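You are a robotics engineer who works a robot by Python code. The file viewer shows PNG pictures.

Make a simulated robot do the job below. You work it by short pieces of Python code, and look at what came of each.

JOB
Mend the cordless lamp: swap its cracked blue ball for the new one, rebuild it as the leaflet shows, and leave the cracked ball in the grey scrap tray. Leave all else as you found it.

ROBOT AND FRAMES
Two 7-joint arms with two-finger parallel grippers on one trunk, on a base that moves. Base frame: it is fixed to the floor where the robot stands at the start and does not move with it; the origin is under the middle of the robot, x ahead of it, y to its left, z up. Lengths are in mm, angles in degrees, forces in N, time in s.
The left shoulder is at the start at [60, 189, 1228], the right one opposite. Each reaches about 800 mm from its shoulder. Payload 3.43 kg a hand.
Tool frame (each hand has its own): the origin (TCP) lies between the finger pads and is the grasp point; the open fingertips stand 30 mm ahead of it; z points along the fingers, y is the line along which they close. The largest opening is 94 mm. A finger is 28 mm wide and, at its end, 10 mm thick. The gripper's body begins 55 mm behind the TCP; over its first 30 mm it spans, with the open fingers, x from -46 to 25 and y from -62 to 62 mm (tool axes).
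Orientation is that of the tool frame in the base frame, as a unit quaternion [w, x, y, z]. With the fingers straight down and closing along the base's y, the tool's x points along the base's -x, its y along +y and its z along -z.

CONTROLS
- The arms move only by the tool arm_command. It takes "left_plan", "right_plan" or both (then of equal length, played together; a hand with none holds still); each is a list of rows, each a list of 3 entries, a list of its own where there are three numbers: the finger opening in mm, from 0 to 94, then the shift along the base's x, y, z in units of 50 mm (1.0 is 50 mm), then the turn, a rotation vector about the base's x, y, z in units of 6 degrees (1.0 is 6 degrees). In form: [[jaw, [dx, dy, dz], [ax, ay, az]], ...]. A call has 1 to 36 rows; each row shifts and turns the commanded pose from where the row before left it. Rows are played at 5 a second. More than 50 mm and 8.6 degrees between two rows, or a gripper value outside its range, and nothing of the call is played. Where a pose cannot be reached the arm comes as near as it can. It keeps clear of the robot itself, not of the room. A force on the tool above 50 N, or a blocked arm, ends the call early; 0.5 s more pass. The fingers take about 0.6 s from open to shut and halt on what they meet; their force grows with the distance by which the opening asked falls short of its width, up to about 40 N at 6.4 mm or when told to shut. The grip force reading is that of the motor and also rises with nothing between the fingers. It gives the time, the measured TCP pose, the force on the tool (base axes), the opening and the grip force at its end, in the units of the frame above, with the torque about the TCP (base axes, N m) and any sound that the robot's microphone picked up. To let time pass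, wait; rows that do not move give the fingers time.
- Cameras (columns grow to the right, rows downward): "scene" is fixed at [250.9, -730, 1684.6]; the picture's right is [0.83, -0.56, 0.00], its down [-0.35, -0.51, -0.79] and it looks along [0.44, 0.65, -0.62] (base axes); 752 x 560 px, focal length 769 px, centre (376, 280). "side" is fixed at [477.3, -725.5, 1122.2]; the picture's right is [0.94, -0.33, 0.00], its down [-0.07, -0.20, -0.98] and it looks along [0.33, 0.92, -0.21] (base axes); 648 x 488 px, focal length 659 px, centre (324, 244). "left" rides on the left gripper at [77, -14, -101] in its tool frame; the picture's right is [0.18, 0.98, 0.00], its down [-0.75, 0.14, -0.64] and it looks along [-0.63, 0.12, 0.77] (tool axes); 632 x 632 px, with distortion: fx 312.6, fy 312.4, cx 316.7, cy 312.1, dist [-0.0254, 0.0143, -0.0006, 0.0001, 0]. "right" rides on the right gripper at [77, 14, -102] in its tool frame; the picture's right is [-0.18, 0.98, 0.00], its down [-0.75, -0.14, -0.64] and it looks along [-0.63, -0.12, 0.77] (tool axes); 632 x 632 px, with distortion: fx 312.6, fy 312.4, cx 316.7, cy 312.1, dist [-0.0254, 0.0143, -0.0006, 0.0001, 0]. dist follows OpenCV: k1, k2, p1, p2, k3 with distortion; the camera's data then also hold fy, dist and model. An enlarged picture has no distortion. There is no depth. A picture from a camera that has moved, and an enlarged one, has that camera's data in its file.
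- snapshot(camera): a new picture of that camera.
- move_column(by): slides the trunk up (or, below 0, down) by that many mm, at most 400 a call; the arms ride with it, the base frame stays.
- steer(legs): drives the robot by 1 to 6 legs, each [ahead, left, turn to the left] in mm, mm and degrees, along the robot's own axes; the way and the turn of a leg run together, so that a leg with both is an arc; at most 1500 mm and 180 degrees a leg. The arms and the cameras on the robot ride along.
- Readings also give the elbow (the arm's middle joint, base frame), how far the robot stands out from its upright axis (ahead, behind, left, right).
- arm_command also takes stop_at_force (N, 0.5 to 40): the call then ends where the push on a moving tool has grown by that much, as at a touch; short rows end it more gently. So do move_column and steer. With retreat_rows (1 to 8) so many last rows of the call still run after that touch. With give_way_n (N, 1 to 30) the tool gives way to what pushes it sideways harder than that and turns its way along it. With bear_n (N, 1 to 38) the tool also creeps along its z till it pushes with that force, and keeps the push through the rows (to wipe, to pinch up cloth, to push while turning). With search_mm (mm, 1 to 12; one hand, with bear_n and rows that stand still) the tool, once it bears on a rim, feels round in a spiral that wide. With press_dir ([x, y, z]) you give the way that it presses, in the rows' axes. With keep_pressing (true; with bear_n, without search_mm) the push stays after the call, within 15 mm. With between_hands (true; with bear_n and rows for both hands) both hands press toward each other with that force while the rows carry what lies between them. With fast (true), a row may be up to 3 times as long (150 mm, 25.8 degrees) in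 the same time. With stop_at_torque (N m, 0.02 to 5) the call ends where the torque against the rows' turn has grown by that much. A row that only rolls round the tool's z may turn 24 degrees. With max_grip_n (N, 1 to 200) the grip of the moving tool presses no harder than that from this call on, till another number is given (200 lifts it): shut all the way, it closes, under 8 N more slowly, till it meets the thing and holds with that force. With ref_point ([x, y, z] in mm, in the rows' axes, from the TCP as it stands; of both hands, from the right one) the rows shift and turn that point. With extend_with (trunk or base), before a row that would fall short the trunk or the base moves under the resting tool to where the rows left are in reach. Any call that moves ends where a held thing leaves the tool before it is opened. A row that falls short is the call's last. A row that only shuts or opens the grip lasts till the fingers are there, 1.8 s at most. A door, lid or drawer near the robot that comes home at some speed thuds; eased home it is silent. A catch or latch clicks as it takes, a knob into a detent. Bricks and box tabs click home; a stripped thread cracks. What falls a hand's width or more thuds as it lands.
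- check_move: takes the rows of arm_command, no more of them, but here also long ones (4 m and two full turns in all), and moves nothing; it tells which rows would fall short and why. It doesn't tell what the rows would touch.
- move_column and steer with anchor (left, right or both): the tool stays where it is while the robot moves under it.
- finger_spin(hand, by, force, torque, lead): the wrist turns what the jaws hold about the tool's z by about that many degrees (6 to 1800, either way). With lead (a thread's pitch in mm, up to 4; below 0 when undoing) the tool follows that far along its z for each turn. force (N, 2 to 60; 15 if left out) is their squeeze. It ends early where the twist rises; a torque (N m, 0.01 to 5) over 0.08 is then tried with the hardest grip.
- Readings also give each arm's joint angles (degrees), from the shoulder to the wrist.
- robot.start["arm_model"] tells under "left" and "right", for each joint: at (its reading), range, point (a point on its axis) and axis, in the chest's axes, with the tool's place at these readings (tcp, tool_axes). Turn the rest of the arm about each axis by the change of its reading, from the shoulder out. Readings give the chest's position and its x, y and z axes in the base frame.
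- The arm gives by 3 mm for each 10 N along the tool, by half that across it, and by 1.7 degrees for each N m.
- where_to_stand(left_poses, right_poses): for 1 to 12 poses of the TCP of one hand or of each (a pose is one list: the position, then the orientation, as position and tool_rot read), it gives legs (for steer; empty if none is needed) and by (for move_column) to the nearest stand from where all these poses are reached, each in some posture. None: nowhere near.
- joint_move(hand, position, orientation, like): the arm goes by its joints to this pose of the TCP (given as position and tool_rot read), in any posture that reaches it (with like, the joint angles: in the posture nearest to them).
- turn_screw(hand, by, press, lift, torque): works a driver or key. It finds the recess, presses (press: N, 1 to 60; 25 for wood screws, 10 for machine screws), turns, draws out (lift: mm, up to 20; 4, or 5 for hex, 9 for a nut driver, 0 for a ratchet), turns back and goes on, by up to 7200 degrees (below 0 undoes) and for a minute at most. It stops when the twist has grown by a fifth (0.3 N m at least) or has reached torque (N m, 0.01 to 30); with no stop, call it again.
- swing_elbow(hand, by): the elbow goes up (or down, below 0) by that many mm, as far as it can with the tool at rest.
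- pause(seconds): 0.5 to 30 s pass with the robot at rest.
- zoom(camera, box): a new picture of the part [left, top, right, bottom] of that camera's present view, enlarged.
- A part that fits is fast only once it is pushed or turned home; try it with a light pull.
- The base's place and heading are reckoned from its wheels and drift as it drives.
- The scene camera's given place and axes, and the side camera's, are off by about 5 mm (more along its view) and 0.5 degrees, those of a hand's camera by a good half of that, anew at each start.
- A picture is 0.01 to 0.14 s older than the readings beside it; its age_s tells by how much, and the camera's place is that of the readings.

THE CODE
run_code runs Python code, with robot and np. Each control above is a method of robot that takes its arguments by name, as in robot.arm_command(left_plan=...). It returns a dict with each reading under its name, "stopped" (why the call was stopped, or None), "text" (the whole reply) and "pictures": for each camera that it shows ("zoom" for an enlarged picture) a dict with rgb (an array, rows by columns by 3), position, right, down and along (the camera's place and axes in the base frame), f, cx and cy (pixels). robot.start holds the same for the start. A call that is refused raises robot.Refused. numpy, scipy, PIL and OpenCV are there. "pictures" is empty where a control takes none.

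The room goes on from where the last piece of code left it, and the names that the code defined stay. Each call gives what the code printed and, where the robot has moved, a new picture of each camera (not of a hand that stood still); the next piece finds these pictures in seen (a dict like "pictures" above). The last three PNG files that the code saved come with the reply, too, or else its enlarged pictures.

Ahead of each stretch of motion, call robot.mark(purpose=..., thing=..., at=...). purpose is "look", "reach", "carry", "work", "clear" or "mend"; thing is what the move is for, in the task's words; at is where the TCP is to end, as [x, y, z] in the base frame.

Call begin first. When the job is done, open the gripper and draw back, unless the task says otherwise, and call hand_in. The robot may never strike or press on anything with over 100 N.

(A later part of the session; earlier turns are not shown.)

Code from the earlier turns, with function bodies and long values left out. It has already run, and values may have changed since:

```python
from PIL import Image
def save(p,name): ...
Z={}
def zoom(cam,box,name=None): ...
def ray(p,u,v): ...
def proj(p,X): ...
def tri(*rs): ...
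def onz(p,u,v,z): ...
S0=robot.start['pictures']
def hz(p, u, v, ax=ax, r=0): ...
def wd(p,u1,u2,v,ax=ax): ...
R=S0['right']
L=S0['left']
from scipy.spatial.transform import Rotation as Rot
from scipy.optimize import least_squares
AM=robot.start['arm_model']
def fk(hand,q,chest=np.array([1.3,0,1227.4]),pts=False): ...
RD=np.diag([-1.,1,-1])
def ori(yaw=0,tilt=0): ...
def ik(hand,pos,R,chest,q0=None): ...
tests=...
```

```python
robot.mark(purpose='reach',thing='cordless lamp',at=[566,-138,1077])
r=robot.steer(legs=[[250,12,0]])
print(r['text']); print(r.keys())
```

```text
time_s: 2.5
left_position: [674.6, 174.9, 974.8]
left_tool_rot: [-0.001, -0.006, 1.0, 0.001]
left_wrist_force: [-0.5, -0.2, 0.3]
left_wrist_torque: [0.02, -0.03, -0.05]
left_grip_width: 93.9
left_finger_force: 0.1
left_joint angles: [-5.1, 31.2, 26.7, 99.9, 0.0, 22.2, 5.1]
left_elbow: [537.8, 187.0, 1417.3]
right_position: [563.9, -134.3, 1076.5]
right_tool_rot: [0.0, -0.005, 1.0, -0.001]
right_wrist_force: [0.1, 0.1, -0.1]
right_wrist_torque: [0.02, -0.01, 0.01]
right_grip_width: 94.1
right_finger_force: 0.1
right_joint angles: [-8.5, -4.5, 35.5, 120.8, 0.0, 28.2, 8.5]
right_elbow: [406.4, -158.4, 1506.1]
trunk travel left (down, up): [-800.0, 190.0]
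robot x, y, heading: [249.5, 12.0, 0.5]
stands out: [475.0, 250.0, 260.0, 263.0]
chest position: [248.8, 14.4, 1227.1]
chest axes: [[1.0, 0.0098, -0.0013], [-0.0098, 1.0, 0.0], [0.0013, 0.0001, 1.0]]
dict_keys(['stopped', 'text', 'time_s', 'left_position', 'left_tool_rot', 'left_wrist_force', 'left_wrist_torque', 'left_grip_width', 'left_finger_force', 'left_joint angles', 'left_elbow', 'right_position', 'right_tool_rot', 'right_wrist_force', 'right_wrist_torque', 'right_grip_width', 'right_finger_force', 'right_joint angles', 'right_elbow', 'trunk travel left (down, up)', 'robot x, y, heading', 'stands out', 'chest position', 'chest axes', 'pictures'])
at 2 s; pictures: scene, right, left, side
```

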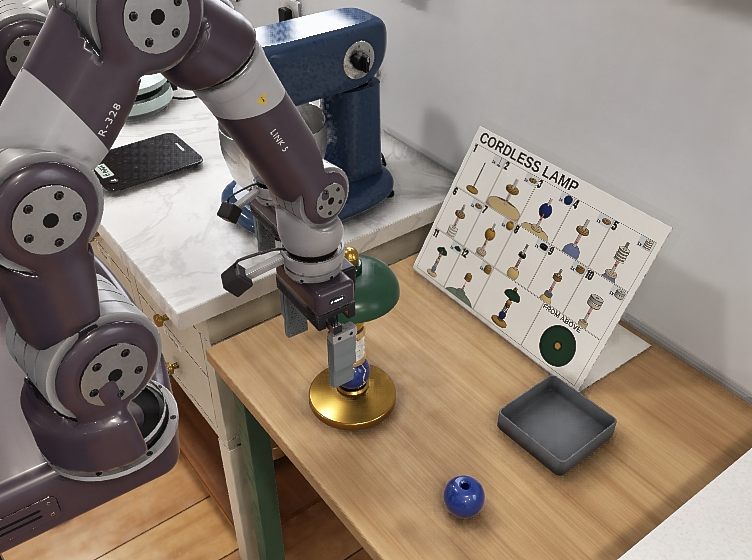

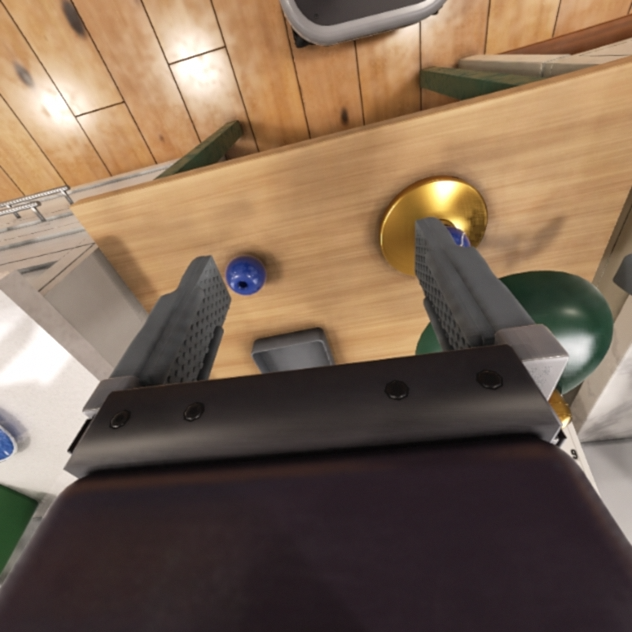

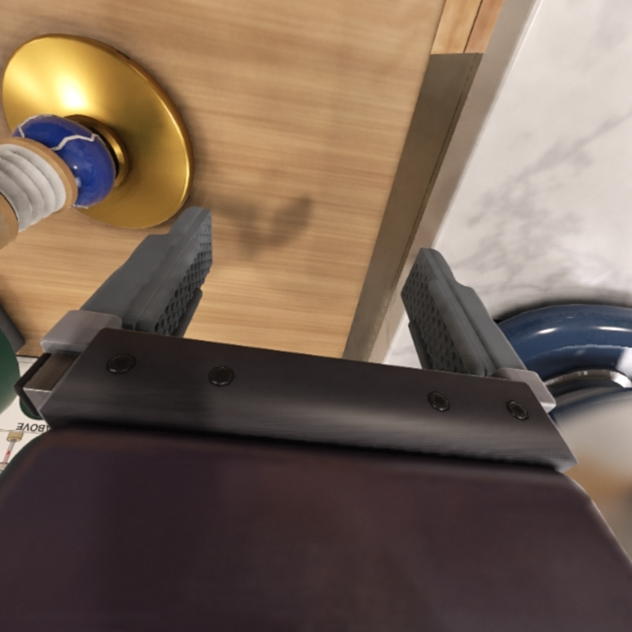

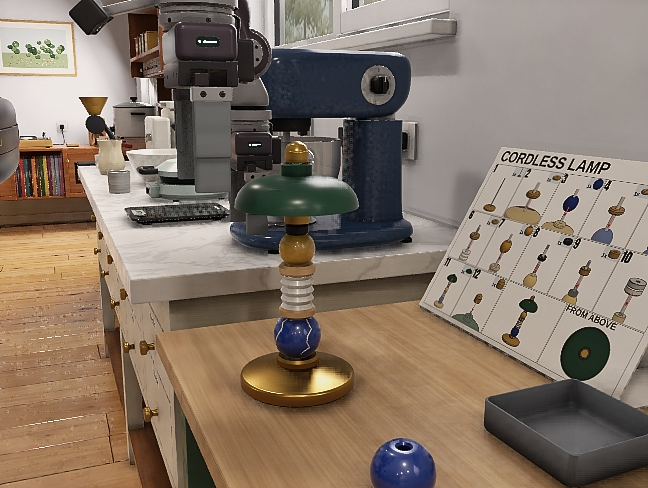

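```python
LOG=[]
def qR(q): return Rot.from_quat([q[1],q[2],q[3],q[0]]).as_matrix()
def pose(r,h): return np.array(r[h+'_position'],float), qR(r[h+'_tool_rot'])
cur=r; S1=dict(seen)
zoom('side',[55,0,320,200],'p1_s')
zoom('side',[130,78,290,198],'p1_s2')
zoom('scene',[270,275,425,391],'p1_c')
P1=pose(cur,'right'); P1L=pose(cur,'left')
```

```text
at 2 s; pictures: p1_s.png, p1_s2.png, p1_c.png
```

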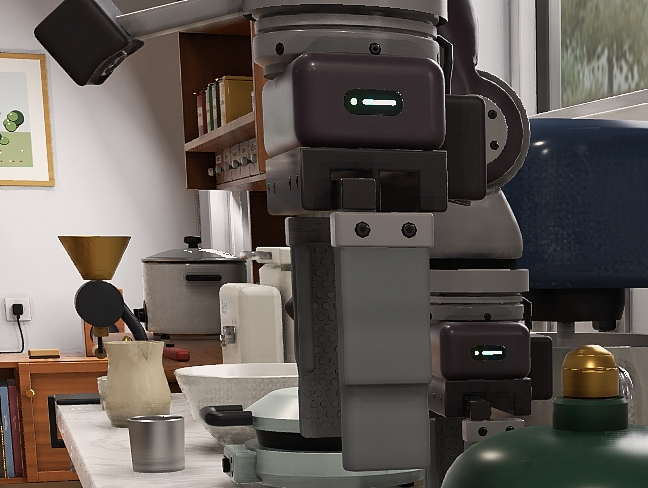

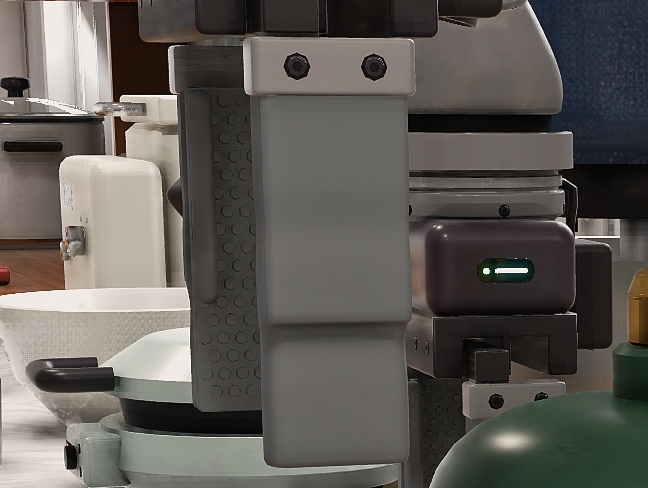

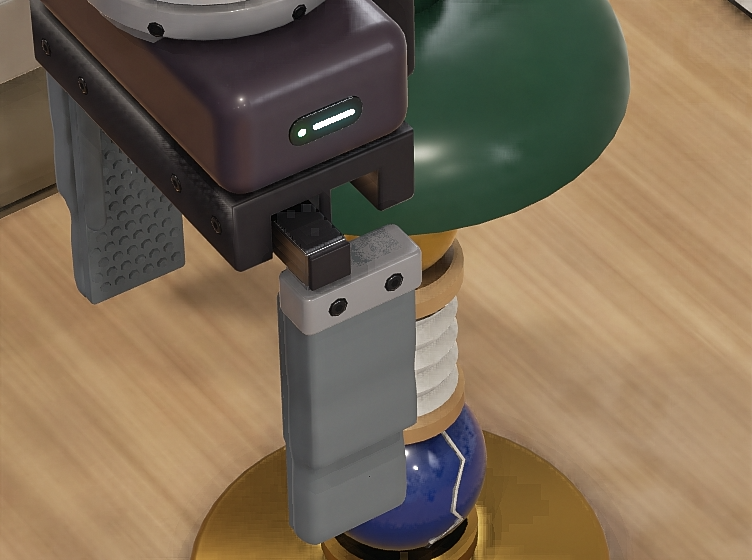

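```python
def totool(P,X): return P[1].T@(X-P[0])
for nm,a,b in [('scr+',('p1_s2',296.5,66),('p1_c',338,306.5)),('scr-',('p1_s2',373.5,66.5),('p1_c',393.5,282)),
 ('far tip+',('p1_s2',195,411),('p1_c',91,304)),('near tip+',('p1_s2',265,467),('p1_c',304,546)),('near tip-',('p1_s2',409,464),('p1_c',406,501)),('led',('p1_s',353,102),('p1_c',302,132)),
 ('body corner',('p1_s',301,211),('p1_c',238,271))]:
    X,e=tri(ray(Z[a[0]],*a[1:]),ray(Z[b[0]],*b[1:])); print(nm,totool(P1,X),e)
def ontool(p,u,v,P,y):
    o,d=ray(p,u,v); o=totool(P,o); d=P[1].T@d; return o+d*(y-o[1])/d[1]
for uv in [(33,33),(83,86),(137,38),(105,0),(120,38),(250,14)]:
    print('cam',uv,ontool(Z['p1_s'],*uv,P1,0))
for uv in [(487,97),(487,198),(447,150),(447,211)]:
    print('motor',uv,ontool(Z['p1_s'],*uv,P1,-20))
print('table corners',onz(S1['right'],72,205,781),onz(S1['right'],632,57,781))
print('ball hole',tri(ray(S1['right'],243,285),ray(S0['side'],403,446),ray(Z['c_tray'],120,408)),onz(S1['right'],243,285,831))
zoom('right',[150,190,330,370],'p1_rb')
zoom('left',[0,20,230,250],'p1_l')
zoom('right',[360,150,632,422],'p1_r')
```

```text
scr+ [  1.86 -66.66 -49.68] [0.8, 0.8]
scr- [-12.88 -66.81 -49.6 ] [0.88, 0.88]
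far tip+ [ 9.22 43.23 27.93] [0.45, 0.45]
near tip+ [  9.69 -59.29  27.98] [0.58, 0.58]
near tip- [-18.92 -59.95  28.74] [0.84, 0.84]
led [  0.71 -52.34 -89.71] [0.72, 0.72]
body corner [ 17.98 -50.   -55.83] [0.23, 0.23]
cam (33, 33) [  94.84    0.   -113.16]
cam (83, 86) [ 80.54   0.   -96.98]
cam (137, 38) [  62.33    0.   -112.92]
cam (105, 0) [  71.68    0.   -124.51]
cam (120, 38) [  67.76    0.   -112.7 ]
cam (250, 14) [  24.94    0.   -122.24]
motor (487, 97) [-52.31 -20.   -95.71]
motor (487, 198) [-51.5  -20.   -61.46]
motor (447, 150) [-37.58 -20.   -77.57]
motor (447, 211) [-36.98 -20.   -56.89]
table corners [ 579.33 -458.42  781.  ] [544.92 184.09 781.  ]
ball hole (array([ 711.54, -261.55,  829.99]), [3.23, 2.36, 1.0]) [ 707.08 -260.09  831.  ]
at 2 s; pictures: p1_rb.png, p1_l.png, p1_r.png
```

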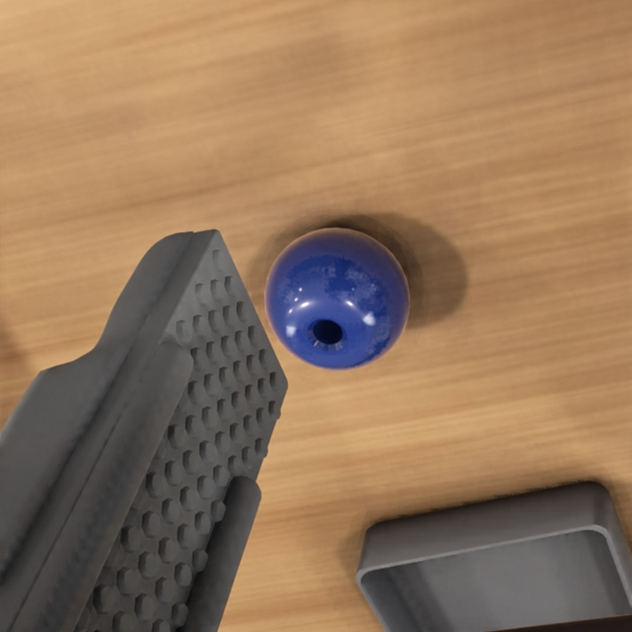

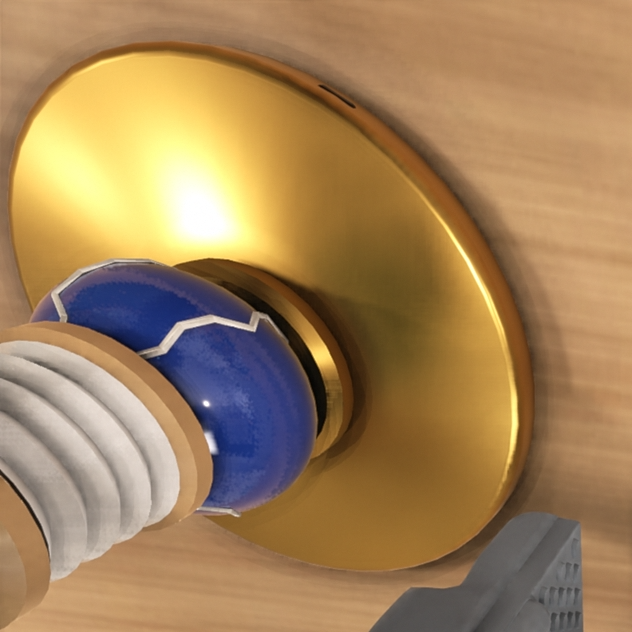

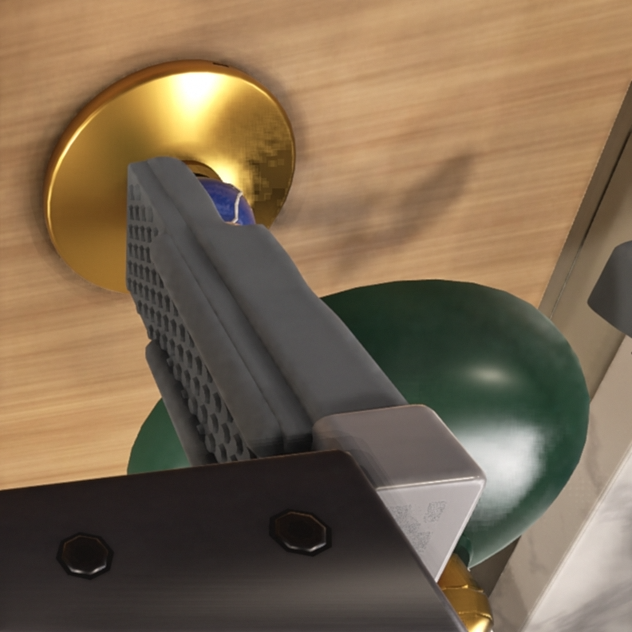

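```python
from scipy.spatial.transform import Slerp
AX=np.array([692.4,-3.5]); TZ=783.
def boxpts(x,y,z,step=6):
    g=[np.linspace(a,b,max(2,int(abs(b-a)/step)+1)) for a,b in (x,y,z)]
    G=np.array(np.meshgrid(*g,indexing='ij')).reshape(3,-1).T
    m=np.zeros(len(G),bool)
    for i,(a,b) in enumerate((x,y,z)): m|=np.isclose(G[:,i],a)|np.isclose(G[:,i],b)
    return G[m]
def grip_pts(jaw,hand):
    h=jaw/2; s=1 if hand=='right' else -1
    F=[]
    for sg in (1,-1):
        F+= [boxpts((-14,14),(sg*h,sg*(h+10)),(5,30),4),boxpts((-14,14),(sg*h,sg*(h+17)),(-55,5))]
    B=[boxpts((-25,25),(-50,50),(-105,-55)),boxpts((-47,-25),(-25,25),(-98,-58)),boxpts((-36,36),(-36,36),(-150,-105),9),
       boxpts((66,100),(s*14-16,s*14+16),(-127,-95)),boxpts((30,70),(-8,18*s),(-125,-112)),boxpts((-42,42),(-48,48),(-248,-150),12)]
    return np.vstack(F),np.vstack(B)
OB={} # name:('cyl',x,y,r,z0,z1) or ('box',x0,x1,y0,y1,z0,z1)
def lampcyl(n,r,z0,z1): OB[n]=('cyl',AX[0],AX[1],r,z0,z1)
lampcyl('base',69,TZ,800);lampcyl('dome',40,800,806);lampcyl('brass',26,800,820);lampcyl('ball',28.3,826,862);lampcyl('disc1',21.8,862,881);lampcyl('rib',19.7,881,921)
lampcyl('disc2',21.8,921,933);lampcyl('amber',21.2,933,966);lampcyl('black',14,966,982);lampcyl('nut',14.7,982,1000);lampcyl('shade',71,1001,1034);lampcyl('hub',18,1034,1051);lampcyl('finial',13.3,1051,1074);lampcyl('rod',5,800,1068)
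OB['table']=('box',545,1200,-460,228,740,TZ);OB['counterL']=('box',514,1150,243,900,0,865);OB['counterR']=('box',650,1200,-1200,-480,0,880)
OB['mixer']=('box',700,1020,330,560,865,1220);OB['leaflet']=('box',975,1180,-205,225,TZ,1045);OB['tray']=('box',838,982,-300,-160,TZ,816)
OB['newball']=('cyl',706.5,-259.5,28.3,TZ,835)
def sdist(o,P):
    if o[0]=='cyl':
        d=np.c_[np.hypot(P[:,0]-o[1],P[:,1]-o[2])-o[3],np.maximum(o[4]-P[:,2],P[:,2]-o[5])]
    else:
        d=np.c_[np.maximum(o[1]-P[:,0],P[:,0]-o[2]),np.maximum(o[3]-P[:,1],P[:,1]-o[4]),np.maximum(o[5]-P[:,2],P[:,2]-o[6])]
    return np.linalg.norm(np.maximum(d,0),axis=1)+np.minimum(d.max(1),0)
def clear(hand,samples,skip=(),held=None,lim=25):
    out={}
    for i,(p,R,j) in enumerate(samples):
        F,B=grip_pts(j,hand); sets={'f':F@R.T+p,'b':B@R.T+p}
        if held is not None: sets['h']=held@R.T+p
        for k,P in sets.items():
            for n,o in OB.items():
                if n in skip: continue
                d=sdist(o,P).min()
                if d<lim and d<out.get((n,k),(1e9,))[0]: out[(n,k)]=(round(float(d),1),i)
    return dict(sorted(out.items(),key=lambda kv:kv[1]))
def path(start,wps,acc=14.,n=None):
    """start=(p,R,jaw); wps: dicts p,R,j,r(blend radius),v(mm per row on the way to it). Gives poses per row."""
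    P=[np.array(start[0],float)];Rs=[start[1]];J=[start[2]];rad=[0];V=[0]
    for w in wps:
        P.append(np.array(w['p'],float));Rs.append(w.get('R',Rs[-1]));J.append(w.get('j',J[-1]));rad.append(w.get('r',0));V.append(w.get('v',42))
    R0=Rs[0]
    X=np.array([np.r_[p,np.degrees(Rot.from_matrix(R@R0.T).as_rotvec())*5.5,j*1.0] for p,R,j in zip(P,Rs,J)])
    nrm=lambda d:max(np.linalg.norm(d[:3]),np.linalg.norm(d[3:6]),abs(d[6])*1.2,1e-6)
    pts=[X[0]];vs=[V[1]];last=X[0]
    def line(a,b,v):
        m=max(1,int(nrm(b-a)/0.5))
        for t in np.linspace(0,1,m+1)[1:]: pts.append(a+(b-a)*t);vs.append(v)
    for i in range(1,len(X)):
        if i<len(X)-1 and rad[i]>0:
            l0=nrm(X[i]-X[i-1]);l1=nrm(X[i+1]-X[i])
            r0=min(rad[i],nrm(X[i]-last));r1=min(rad[i],l1*(0.5 if (i+1<len(X)-1 and rad[i+1]>0) else 1))
            a=X[i]+(X[i-1]-X[i])*r0/l0;b=X[i]+(X[i+1]-X[i])*r1/l1
            line(last,a,V[i]); vc=max(8,min(r0,r1)*0.9)
            for t in np.linspace(0,1,60)[1:]: pts.append((1-t)**2*a+2*t*(1-t)*X[i]+t*t*b);vs.append(min(vc,max(V[i],V[i+1])))
            last=b
        else:
            line(last,X[i],V[i]);last=X[i]
            if i<len(X)-1:
                d0=X[i]-X[i-1];d1=X[i+1]-X[i]
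                c=d0[:3]@d1[:3]/(np.linalg.norm(d0[:3])*np.linalg.norm(d1[:3])+1e-9)
                if c<0.9: vs[-1]=3
    pts=np.array(pts);v=np.array(vs,float);ds=np.array([nrm(d) for d in np.diff(pts,axis=0)])
    v[0]=v[-1]=1.0
    for i in range(1,len(v)): v[i]=min(v[i],np.sqrt(v[i-1]**2+2*acc*ds[i-1]))
    for i in range(len(v)-2,-1,-1): v[i]=min(v[i],np.sqrt(v[i+1]**2+2*acc*ds[i]))
    T=np.r_[0,np.cumsum(ds/((v[1:]+v[:-1])/2))]
    N=max(1,int(np.ceil(T[-1]))) if n is None else n
    out=[]
    for t in np.linspace(0,T[-1],N+1)[1:]:
        x=np.array([np.interp(t,T,pts[:,k]) for k in range(7)])
        out.append((x[:3],Rot.from_rotvec(np.radians(x[3:6]/5.5)).as_matrix()@R0,float(np.clip(x[6],0,94))))
    return out
def rows(start,samples):
    p0,R0=start[0],start[1];out=[]
    for p,R,j in samples:
        out.append([round(float(j),2),[float(x) for x in (p-p0)/50],[float(x) for x in np.degrees(Rot.from_matrix(R@R0.T).as_rotvec())/6]]);p0,R0=p,R
    return out
JAW={'left':94.,'right':94.}
def st(h): return (*pose(cur,h),JAW[h])
def brief(r,hs=('right',)):
    for h in hs:
        p,R=pose(r,h); z=R[:,2]; y=R[:,1]
        print(h,'p',p,'yaw %.1f tilt %.1f roll %.1f'%(np.degrees(np.arctan2(-y[0],y[1])),np.degrees(np.arccos(-z[2])),np.degrees(np.arcsin(y[2]))),'F',r[h+'_wrist_force'],'T',r[h+'_wrist_torque'],'w',r[h+'_grip_width'],'gf',r[h+'_finger_force'],'q',r[h+'_joint angles'])
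    known=('time_s','left_','right_','trunk','robot x','stands','chest')
    print('t',r['time_s'],'stopped',r['stopped'],'chest',r['chest position'],[l for l in r['text'].split('\n') if not l.startswith(known)])
def play(right=None,left=None,**kw):
    global cur
    S={h:s for h,s in (('right',right),('left',left)) if s}
    n=max(len(s) for s in S.values());a={}
    for h,s in S.items():
        s=list(s)+[s[-1]]*(n-len(s)); a[h+'_plan']=rows(st(h),s)
    for k in range(0,n,36):
        cur=robot.arm_command(**{h:v[k:k+36] for h,v in a.items()},**kw)
        if cur['stopped']: break
    for h,s in S.items(): JAW[h]=s[-1][2]
    brief(cur,S.keys()); return cur
def chk(h,s):
    r=robot.check_move(**{h+'_plan':rows(st(h),s)[:36]}); print(r['text'])
def fwd(yaw): return np.array([np.cos(np.radians(yaw)),np.sin(np.radians(yaw)),0])
UP=np.array([0,0,1.])
LY=-50; Lc=np.r_[AX,803]-fwd(LY)*55; Ltcp=Lc-fwd(LY)*11.3+UP*31.1
sL=path(st('left'),[dict(p=Ltcp-fwd(LY)*60+UP*65,R=ori(LY,45),j=16,r=45),dict(p=Ltcp+UP*10,v=25)])
sR=path(st('right'),[dict(p=[AX[0]-55,AX[1]-55,1122],R=ori(0,0),j=60,r=50),dict(p=[*AX,1116],j=44,v=30)],n=len(sL))
print(len(sL),Ltcp,clear('left',sL),clear('right',sR)); chk('left',sL); chk('right',sR)
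```

```text
14 [649.78  47.29 834.1 ] {('ball', 'f'): (7.8, 13), ('base', 'f'): (13.0, 13), ('dome', 'f'): (16.1, 13), ('brass', 'f'): (16.3, 13)} {('finial', 'f'): (13.1, 11), ('rod', 'f'): (20.2, 10)}
left hand would fall short: row 11 (row 11: joint 3, 7 at its end (1 is at the shoulder); short by 22.0 mm and 3.0 degrees; another posture of the arm reaches the last pose; with extend_with the robot looks for a place from which the rows are in reach)
every row is in reach
at 2 s; pictures: scene, side
```

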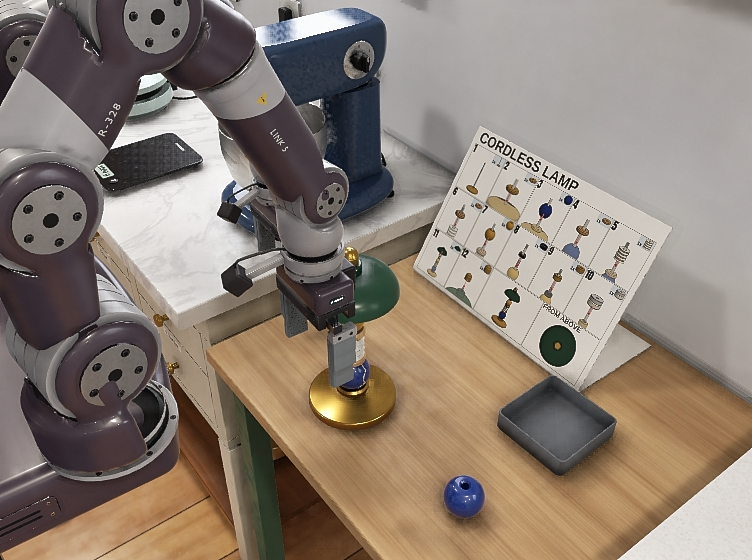

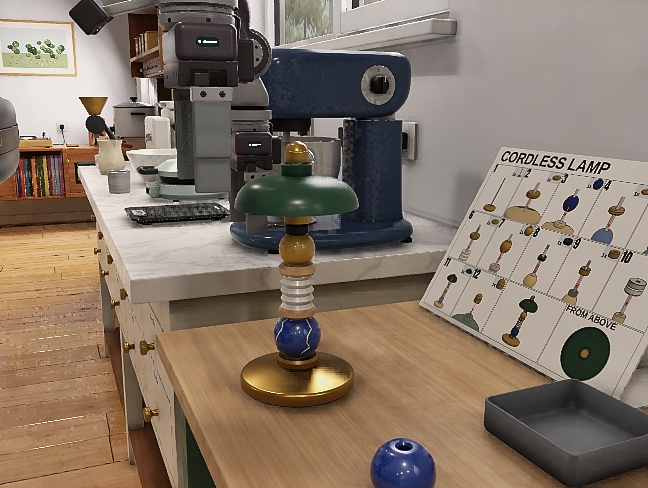

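```python
def simq(h,s):
    q=np.array(cur[h+'_joint angles']);ch=np.array(cur['chest position']);C=np.array(cur['chest axes']).T
    m=AM[h]; lo,hi=np.array(m['range']).T; out=[]
    for p,R,j in s:
        pl=C.T@(p-ch);Rl=C.T@R;q0=q.copy()
        def f(q):
            pp,Rt=fk(h,q,np.zeros(3)); return np.r_[pp-pl,Rot.from_matrix(Rt@Rl.T).as_rotvec()*300,0.02*(q-q0)]
        so=least_squares(f,np.clip(q0,lo+.01,hi-.01),bounds=(lo,hi)); q=so.x; out.append(np.r_[q,np.linalg.norm(so.fun[:6])])
    return np.round(out)
LY=-28; Lc=np.r_[AX,803]-fwd(LY)*55; Ltcp=Lc-fwd(LY)*11.3+UP*31.1
sL=path(st('left'),[dict(p=Ltcp-fwd(LY)*45+UP*55,R=ori(LY,45),j=16,r=45),dict(p=Ltcp+UP*10,v=25)])
sR=path(st('right'),[dict(p=[AX[0]-55,AX[1]-55,1122],R=ori(0,0),j=60,r=50),dict(p=[*AX,1116],j=44,v=30)],n=len(sL))
print(len(sL),Ltcp,clear('left',sL),clear('right',sR)); chk('left',sL); print(simq('left',sL)); print(simq('right',sR)[-1])
```

```text
11 [633.86  27.63 834.1 ] {('ball', 'f'): (7.8, 10), ('base', 'f'): (13.0, 10), ('dome', 'f'): (16.1, 10), ('brass', 'f'): (16.3, 10)} {('finial', 'f'): (13.1, 8), ('rod', 'f'): (20.6, 7)}
left hand would fall short: row 6, 7, 8, 9 (row 6: joint 3, 5 at its end (1 is at the shoulder); short by 9.0 mm and 2.0 degrees; another posture of the arm reaches the last pose; with extend_with the robot looks for a place from which the rows are in reach)
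[[ -6.  31.  27. 101.   0.  20.   5.   0.]
 [ -7.  29.  30. 103.   3.  13.   2.   0.]
 [ -9.  21.  44.  99.  14.   5. -11.   0.]
 [-12.  25.  40. 108. -11. -10.  14.   0.]
 [-15.  25.  46. 109.  -6. -23.   7.   0.]
 [-18.  26.  52. 109.  -4. -36.   4.   0.]
 [-22.  29.  57. 107.  -2. -48.   2.   0.]
 [-27.  33.  62. 102.  -1. -59.   1.   0.]
 [-29.  41.  62.  94.   0. -61.   0.   0.]
 [-29.  45.  60.  90.   0. -60.   0.   0.]
 [-29.  47.  59.  88.   0. -59.   0.   0.]]
[-23.  21.  22.  87.   0.  50.  24.   0.]
at 2 s; pictures: scene, side
```

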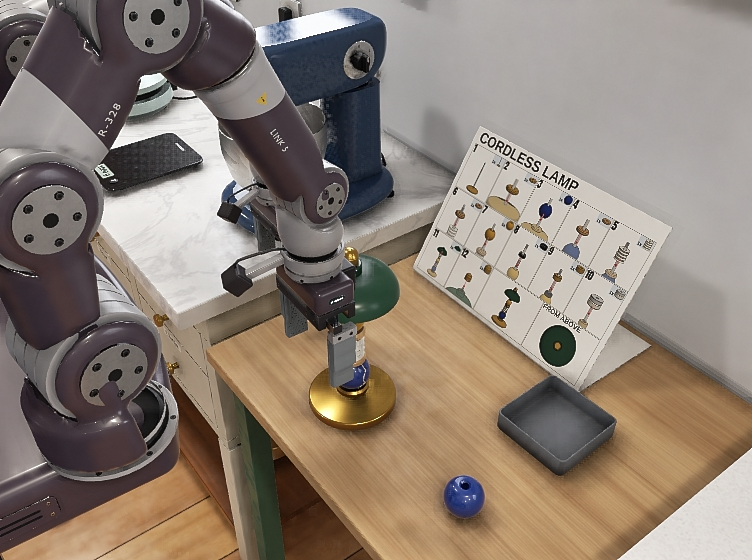

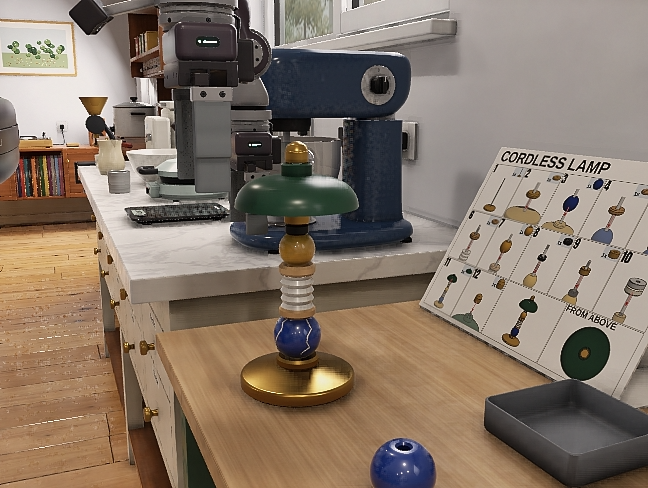

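```python
def shoulder(h):
    return np.array(cur['chest position'])+np.array(cur['chest axes']).T@np.array([58.5,188.8 if h=='left' else -188.8,0])
def az(h,p):
    s=shoulder(h); return np.degrees(np.arctan2(p[1]-s[1],p[0]-s[0]))
def Rz(a): return Rot.from_euler('z',a,degrees=True).as_matrix()
def ori2(h,p,tilt,roll): return ori(az(h,p),tilt)@Rz(roll)
def tr_of(h,p,R):
    z=R[:,2]; t=np.degrees(np.arctan2(z@fwd(az(h,p)),-z[2])); M=ori(az(h,p),t).T@R
    return t,np.degrees(np.arctan2(M[1,0],M[0,0]))
def path2(h,wps,start=None,**kw):
    """wps with t (tilt) and o (roll) in the arm's plane"""
    p0,R0,j0=start or st(h); t0,o0=tr_of(h,p0,R0); t,o=t0,o0; W=[]
    for w in wps:
        t=w.get('t',t);o=w.get('o',o);w=dict(w);w['R']=Rot.from_rotvec(np.radians([0,t-t0,o-o0])*0.999).as_matrix();W.append(w)
    S=path((p0,np.eye(3),j0),W,**kw);out=[]
    for p,R,j in S:
        v=np.degrees(Rot.from_matrix(R).as_rotvec())/0.999; out.append((p,ori2(h,p,t0+v[1],o0+v[2]),j))
    return out
def maxrow(h,s):
    rr=rows(st(h),s); return round(max(np.linalg.norm(r[1]) for r in rr)*50,1),round(max(np.linalg.norm(r[2]) for r in rr)*6,1)
LY=az('left',AX); Lc=np.r_[AX,803]-fwd(LY)*55; Ltcp=Lc-fwd(LY)*11.3+UP*31.1
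sL=path2('left',[dict(p=Ltcp-fwd(LY)*45+UP*55,t=45,o=0,j=16,r=45,v=36),dict(p=Ltcp+UP*10,v=25)])
sR=path(st('right'),[dict(p=[AX[0]-55,AX[1]-55,1122],R=ori(0,0),j=60,r=50),dict(p=[*AX,1116],j=44,v=30)],n=len(sL))
print(LY,len(sL),Ltcp,clear('left',sL),clear('right',sR),maxrow('left',sL)); chk('left',sL); print(simq('left',sL))
```

```text
-28.176119732135774 11 [633.96  27.81 834.1 ] {('ball', 'f'): (7.8, 10), ('base', 'f'): (13.0, 10), ('dome', 'f'): (16.1, 10), ('brass', 'f'): (16.3, 10), ('shade', 'b'): (23.5, 3)} {('finial', 'f'): (13.1, 8), ('rod', 'f'): (20.6, 7)} (np.float64(32.2), np.float64(7.5))
every row is in reach
[[ -6.  31.  28. 101.  -0.  20.   5.   0.]
 [ -7.  29.  30. 103.  -0.  12.   5.   0.]
 [-10.  27.  34. 107.  -1.   1.   4.   0.]
 [-13.  26.  39. 110.   0. -12.   3.   0.]
 [-17.  27.  44. 111.   0. -25.   2.   0.]
 [-20.  28.  49. 111.   0. -38.   2.   0.]
 [-24.  31.  55. 109.   0. -50.   1.   0.]
 [-27.  36.  59. 103.   0. -61.   0.   0.]
 [-29.  43.  59.  96.   0. -62.   0.   0.]
 [-29.  47.  57.  92.   0. -60.   0.   0.]
 [-29.  48.  57.  90.   0. -60.   0.   0.]]
at 2 s; pictures: scene, side
```

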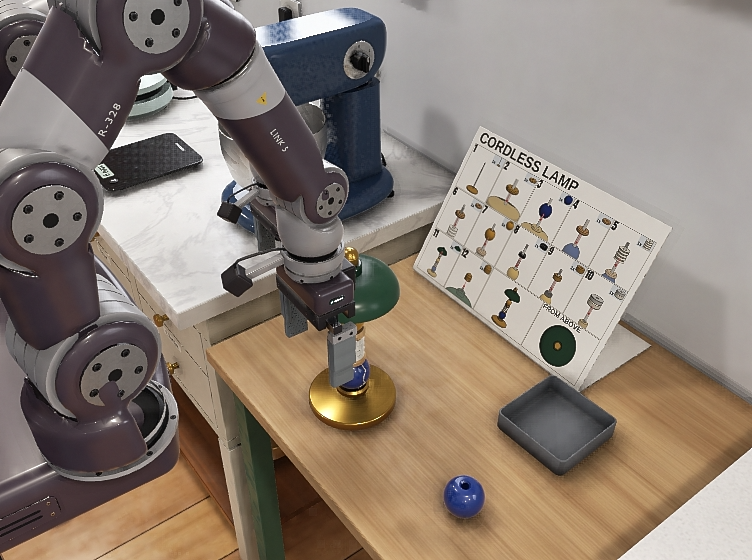

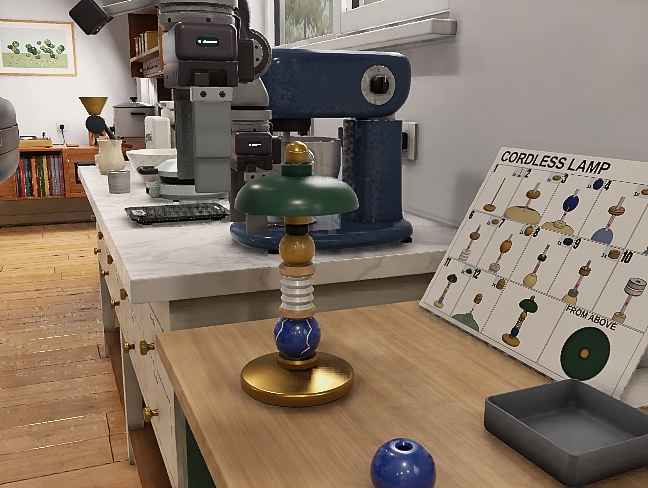

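```python
robot.mark(purpose='reach',thing='lamp finial (left hand to steady the foot)',at=[*AX,1116])
play(right=sR,left=sL)
P2=pose(cur,'right');P2L=pose(cur,'left')
zoom('side',[232,60,364,180],'p2_s')
zoom('scene',[290,165,410,285],'p2_c')
zoom('right',[230,170,400,340],'p2_r')
```

```text
right p [ 692.3   -3.  1114.8] yaw 0.0 tilt 0.2 roll -0.1 F [0.2, -0.6, 0.6] T [-0.01, -0.02, 0.03] w 44.2 gf 0.1 q [-23.7, 22.0, 18.9, 89.3, -0.1, 49.8, 24.3]
left p [631.4  26.1 843.4] yaw -28.2 tilt 45.1 roll 0.0 F [0.1, -0.7, 0.5] T [-0.03, 0.03, -0.03] w 15.9 gf 0.0 q [-29.1, 46.7, 57.5, 90.5, 0.3, -59.9, 0.0]
t 5.7 stopped None chest [248.8, 13.5, 1223.8] ["left joints allow a turn about the tool's z of: [170.0, -170.0]", "right joints allow a turn about the tool's z of: [140.0, -190.0]"]
at 6 s; pictures: scene, right, left, side, p2_s.png, p2_c.png, p2_r.png
```

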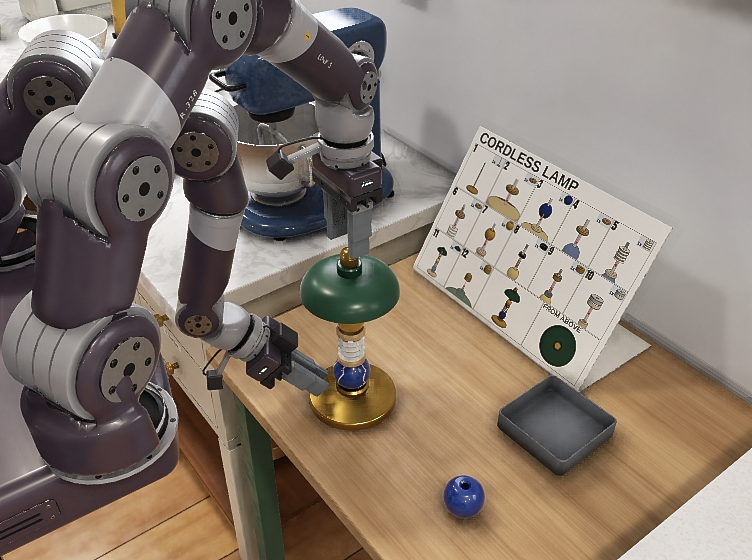

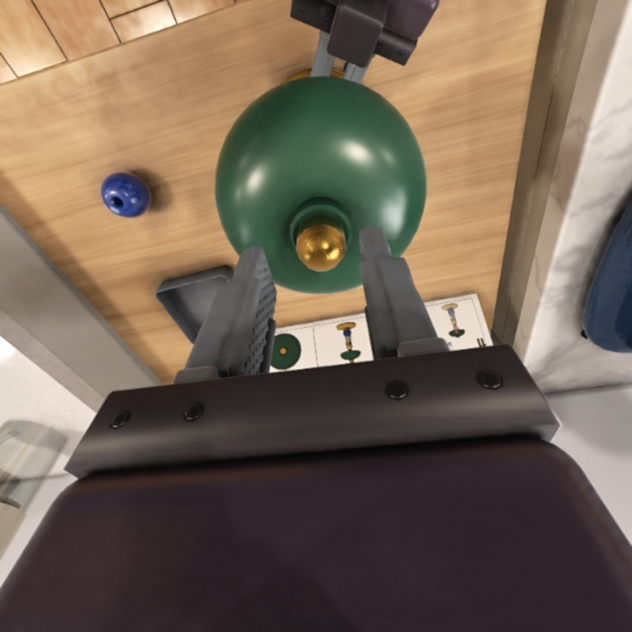

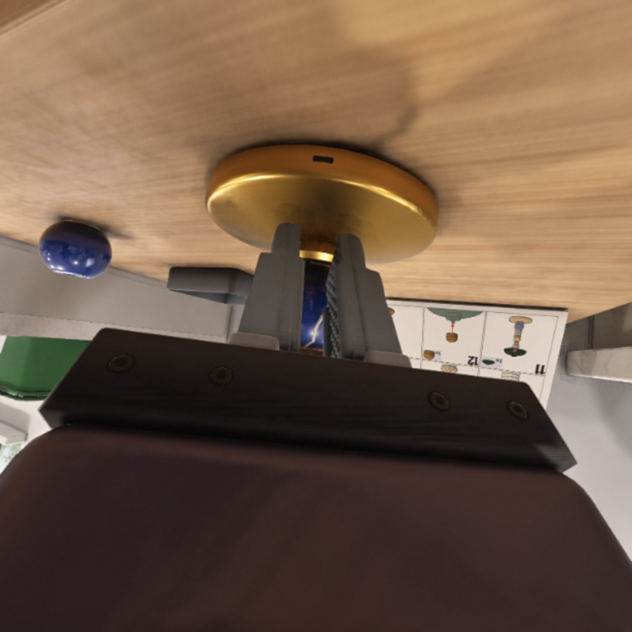

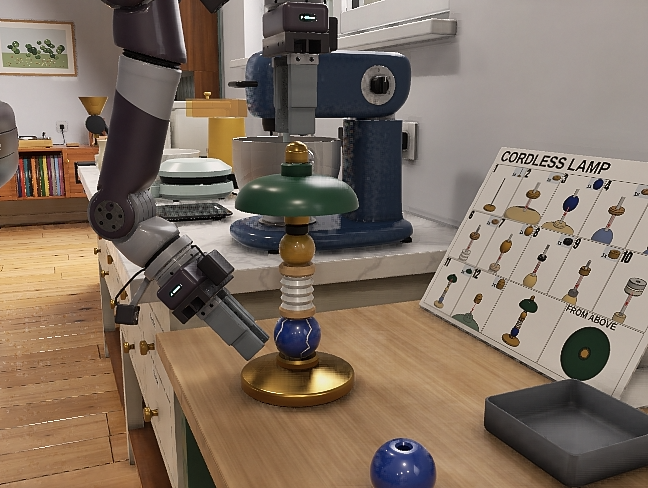

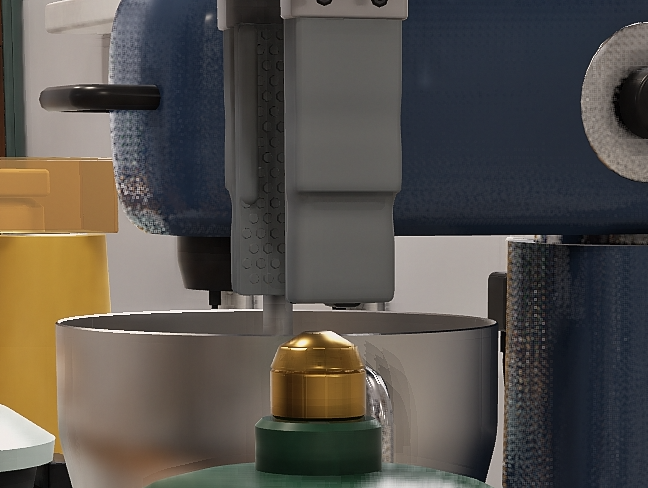

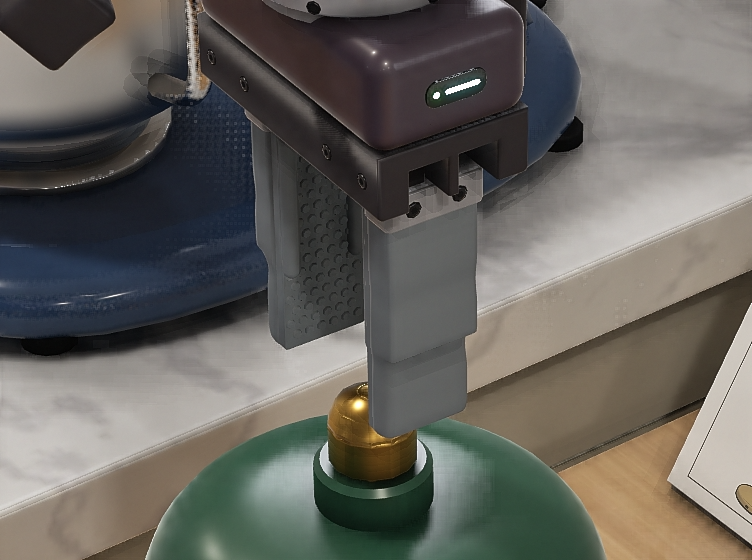

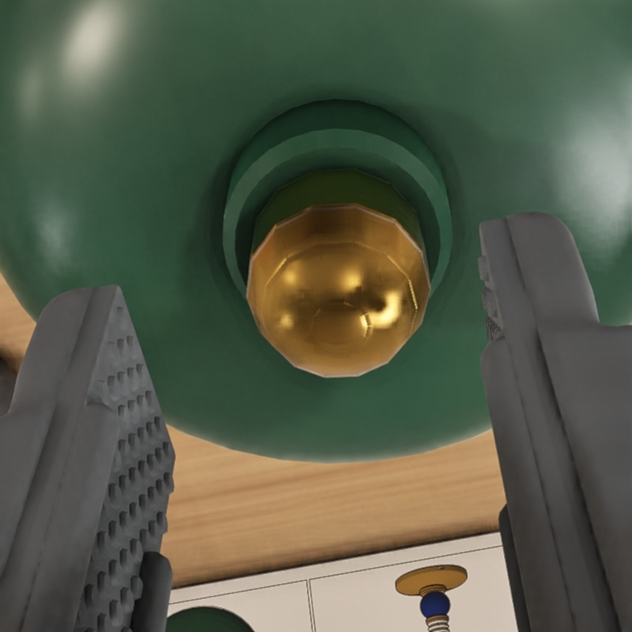

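```python
def W(P,x): return P[0]+P[1]@np.array(x,float)
h=22.1
for nm in ('p2_s','p2_c','p2_r'):
    print(nm)
    for x in [(14,h+10,20),(-14,-h-10,20),(14,-h,20),(14,h,30),(14,-h,30),(-14,-h,30),(14,-h-10,30),(-14,-h-10,30),(0,-h-10,30)]:
        print('  ',x,proj(Z[nm],W(P2,x)))
def crop(nm,box,k=4,out='a.png'):
    im=Image.fromarray(Z[nm]['rgb']).crop(box); im=im.resize((im.width*k,im.height*k),Image.BICUBIC); im.save(out)
zoom('side',[245,95,353,176],'p2_s2')
zoom('scene',[300,205,400,280],'p2_c2')
for nm in ('p2_s2','p2_c2'): print({a:b for a,b in Z[nm].items() if a in('f','cx','cy')})
```

```text
p2_s
   (14, 32.1, 20) [213.42 260.38]
   (-14, -32.1, 20) [377.06 266.96]
   (14, -22.1, 20) [265.86 266.81]
   (14, 22.1, 30) [223.11 297.35]
   (14, -22.1, 30) [266.3  304.67]
   (-14, -22.1, 30) [365.57 303.1 ]
   (14, -32.1, 30) [276.76 306.45]
   (-14, -32.1, 30) [377.17 304.83]
   (0, -32.1, 30) [327.28 305.63]
p2_c
   (14, 32.1, 20) [251.75 297.3 ]
   (-14, -32.1, 20) [453.36 371.52]
   (14, -22.1, 20) [350.95 386.67]
   (14, 22.1, 30) [270.86 341.72]
   (14, -22.1, 30) [351.82 415.42]
   (-14, -22.1, 30) [434.35 383.36]
   (14, -32.1, 30) [370.77 432.68]
   (-14, -32.1, 30) [453.61 400.2 ]
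   (0, -32.1, 30) [412.44 416.34]
p2_r
   (14, 32.1, 20) [579.09 250.18]
   (-14, -32.1, 20) [109.66 518.42]
   (14, -22.1, 20) [119.51 327.85]
   (14, 22.1, 30) [481.7 226.5]
   (14, -22.1, 30) [130.23 287.35]
   (-14, -22.1, 30) [187.86 463.2 ]
   (14, -32.1, 30) [ 54.22 300.52]
   (-14, -32.1, 30) [119.61 473.67]
   (0, -32.1, 30) [ 88.77 392.02]
{'f': 3953.0, 'cx': 474.0, 'cy': 895.0}
{'f': 5744.1, 'cx': 570.1, 'cy': 560.0}
at 6 s; pictures: p2_s2.png, p2_c2.png
```

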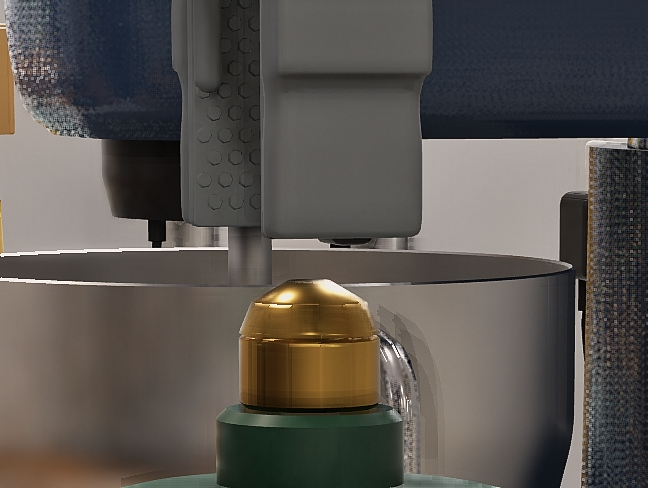

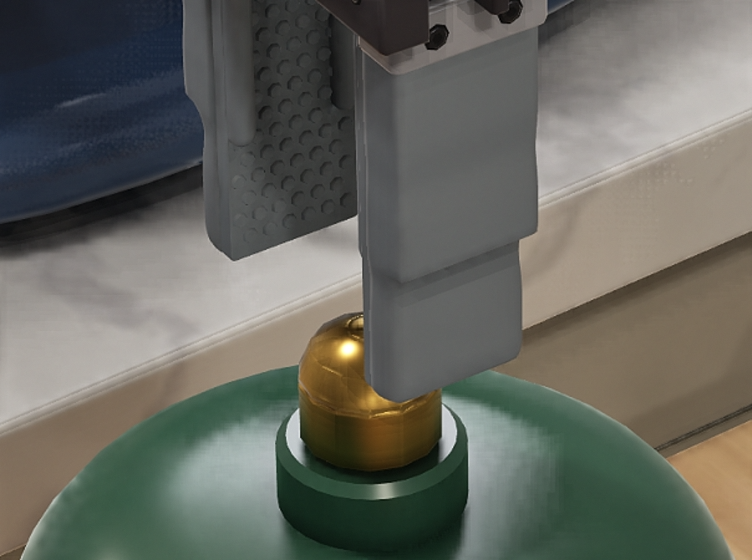

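```python
Z['S0side']=S0['side'];Z['S0scene']=S0['scene']
CAL={c:np.zeros(6) for c in ('side','scene','right')}
def corr(p,c,x=None):
    x=CAL[c] if x is None else x
    M=np.array([p['right'],p['down'],p['along']],float).T
    M2=M@Rot.from_rotvec(np.radians(x[3:])).as_matrix()
    q=dict(p); q['position']=np.array(p['position'],float)+M@x[:3]; q['right'],q['down'],q['along']=M2.T; return q
def camof(nm):
    p=np.array(Z[nm]['position'])
    return 'side' if np.linalg.norm(p-S0['side']['position'])<1 else 'scene' if np.linalg.norm(p-S0['scene']['position'])<1 else 'right'
def C(nm): return corr(Z[nm],camof(nm))
# tool features: name -> (nominal xyz with y as offset from the jaw face, side, sigma)
TF={'scrA':((7.4,17,-47.5),-1),'scrB':((-7.4,17,-47.5),-1),'farTip':((14,0.5,30),1),'nearTip':((14,0.5,30),-1),'nearTipB':((-14,0.5,30),-1),'led':((6,-49,-87.7),0)}
OBS=[] # (picture, feature, pose, jaw, u, v)
OBS+=[('p1_s2','scrA',P1,94.1,296.5,66),('p1_c','scrA',P1,94.1,338,306.5),('p1_s2','scrB',P1,94.1,373.5,66.5),('p1_c','scrB',P1,94.1,393.5,282),
('p1_s2','farTip',P1,94.1,197,412),('p1_c','farTip',P1,94.1,92,304),('p1_s','led',P1,94.1,353,102),('p1_c','led',P1,94.1,302,132),
('p2_c','led',P2,44.2,436.5,95.5),('p2_c2','scrA',P2,44.2,437,37),('p2_c2','scrB',P2,44.2,511,10),('p2_c2','farTip',P2,44.2,232,261),('p2_s2','farTip',P2,44.2,195,227),
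('p2_r','farTip',P2,44.2,480,224),('p2_r','nearTip',P2,44.2,119,286),('p2_r','nearTipB',P2,44.2,174,462),('p1_rb','nearTip',P1,94.1,218,230),('p1_rb','nearTipB',P1,94.1,288,384),('p1_r','farTip',P1,94.1,128,165)]
WP={'fin':[692,-3,1064],'hole':[707,-260,831],'nb':[707,-260,808]}
zoom('right',[85,155,185,255],'p2_rb')
zoom('side',[360,425,450,488],'nb_s')
zoom('scene',[420,462,510,529],'nb_c')
```

```text
at 6 s; pictures: p2_rb.png, nb_s.png, nb_c.png
```

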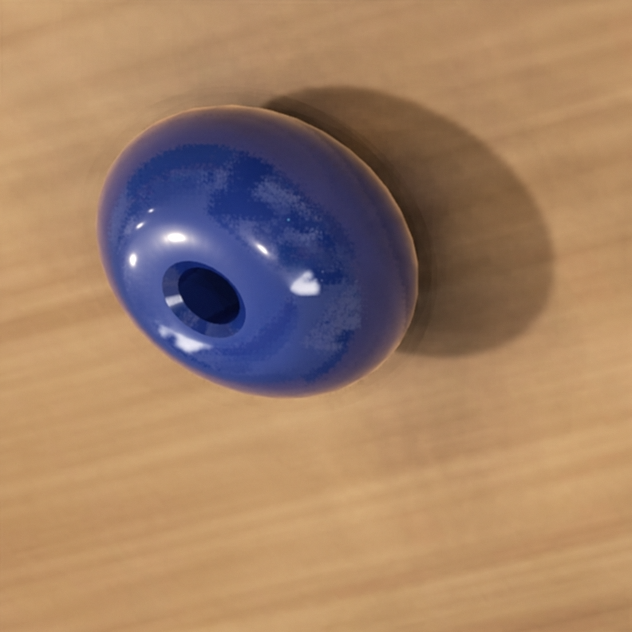

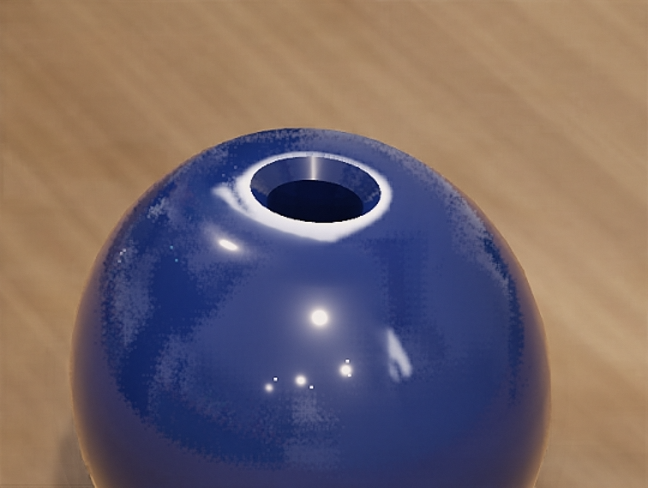

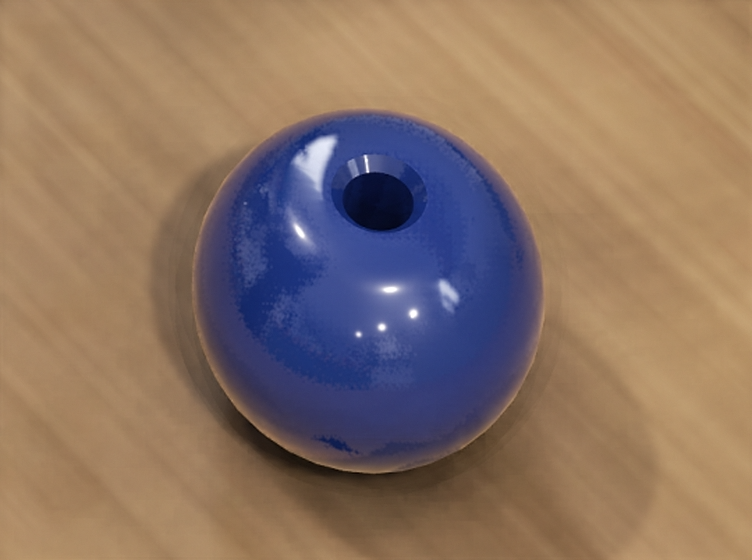

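```python
WP={'fin':[692,-3,1064],'hole':[707,-260,831],'fintop':[692,-3,1074]}
OBS+=[('p2_rb','hole',None,0,204,299),('nb_s','hole',None,0,315.5,189),('nb_c','hole',None,0,379,192.5),('p1_rb','hole',None,0,327,333),
('s_top','fin',None,0,317.5,77),('p2_r','fin',None,0,338.5,290.5),('c_top','fin',None,0,371.5,87),
('s_top','fintop',None,0,317.3,33),('c_top','fintop',None,0,370,50),('p2_r','fintop',None,0,340,328)]
def tfpt(nm,jaw,d):
    (x,y,z),s=TF[nm]; y=s*(jaw/2+y) if s else y
    return np.array([x,y,z])+d
def bundle(show=True):
    cams=list(CAL);tf=list(TF);wp=list(WP)
    def unpack(v):
        i=0;c={};t={};w={}
        for k in cams:c[k]=v[i:i+6];i+=6
        for k in tf:t[k]=v[i:i+3];i+=3
        for k in wp:w[k]=v[i:i+3];i+=3
        return c,t,w
    def res(v,full=False):
        c,t,w=unpack(v);o=[];det=[]
        for nm,ft,P,jaw,u,vv in OBS:
            cam=camof(nm);p=corr(Z[nm],cam,c[cam])
            X=W(P,tfpt(ft,jaw,t[ft])) if ft in TF else w[ft]
            dep=(X-p['position'])@p['along'];e=(proj(p,X)-[u,vv])*dep/p['f']
            sg=0.15 if (cam=='right' and ft in TF) else 0.4 if cam!='right' else 0.3+dep*0.001
            o+=list(e/sg);det.append((nm,ft,e))
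        for k in cams:o+=list(c[k]/(np.array([5,5,8,.5,.5,.5])*(0.55 if k=='right' else 1)))
        for k in tf:o+=list(t[k]/(0.3 if 'Tip' in k else 3))
        o+=[(t['scrA'][0]+t['scrB'][0])/0.1]+list((t['scrA'][1:]-t['scrB'][1:])/0.1)
        return det if full else np.array(o)
    v0=np.r_[np.concatenate([CAL[k] for k in cams]),np.zeros(3*len(tf)),np.concatenate([WP[k] for k in wp])].astype(float)
    s=least_squares(res,v0);c,t,w=unpack(s.x)
    CAL.update(c);WP.update(w)
    if show:
        print('cost',s.cost);print(c);print({k:np.round(v,2) for k,v in t.items()});print(w)
        print([(a,b,np.round(e,1)) for a,b,e in res(s.x,True) if np.abs(e).max()>0.6])
bundle()
print(totool(P2,WP['fin']))
```

```text
cost 42.0495747768836
{'side': array([-7.71,  3.68, -3.25,  0.19,  0.2 , -0.07]), 'scene': array([ -6.19,   5.83, -15.59,   0.41,   0.11,   0.2 ]), 'right': array([ 1.74,  0.17, -1.94, -0.06, -0.29, -0.14])}
{'scrA': array([ 0.12,  0.37, -1.14]), 'scrB': array([-0.12,  0.36, -1.13]), 'farTip': array([-0.04,  0.59, -0.16]), 'nearTip': array([-0.07, -0.13,  0.06]), 'nearTipB': array([ 0.13, -0.48,  0.13]), 'led': array([ 0.23,  0.2 , -1.35])}
{'fin': array([ 694.51,   -0.7 , 1064.89]), 'hole': array([ 707.54, -263.05,  830.12]), 'fintop': array([ 694.7 ,   -0.35, 1075.24])}
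[('p2_rb', 'hole', array([ 0.6, -0.5])), ('p1_rb', 'hole', array([-0.9,  0.1]))]
[-2.31  2.4  49.91]
at 6 s; pictures: none, as the robot has not moved
```

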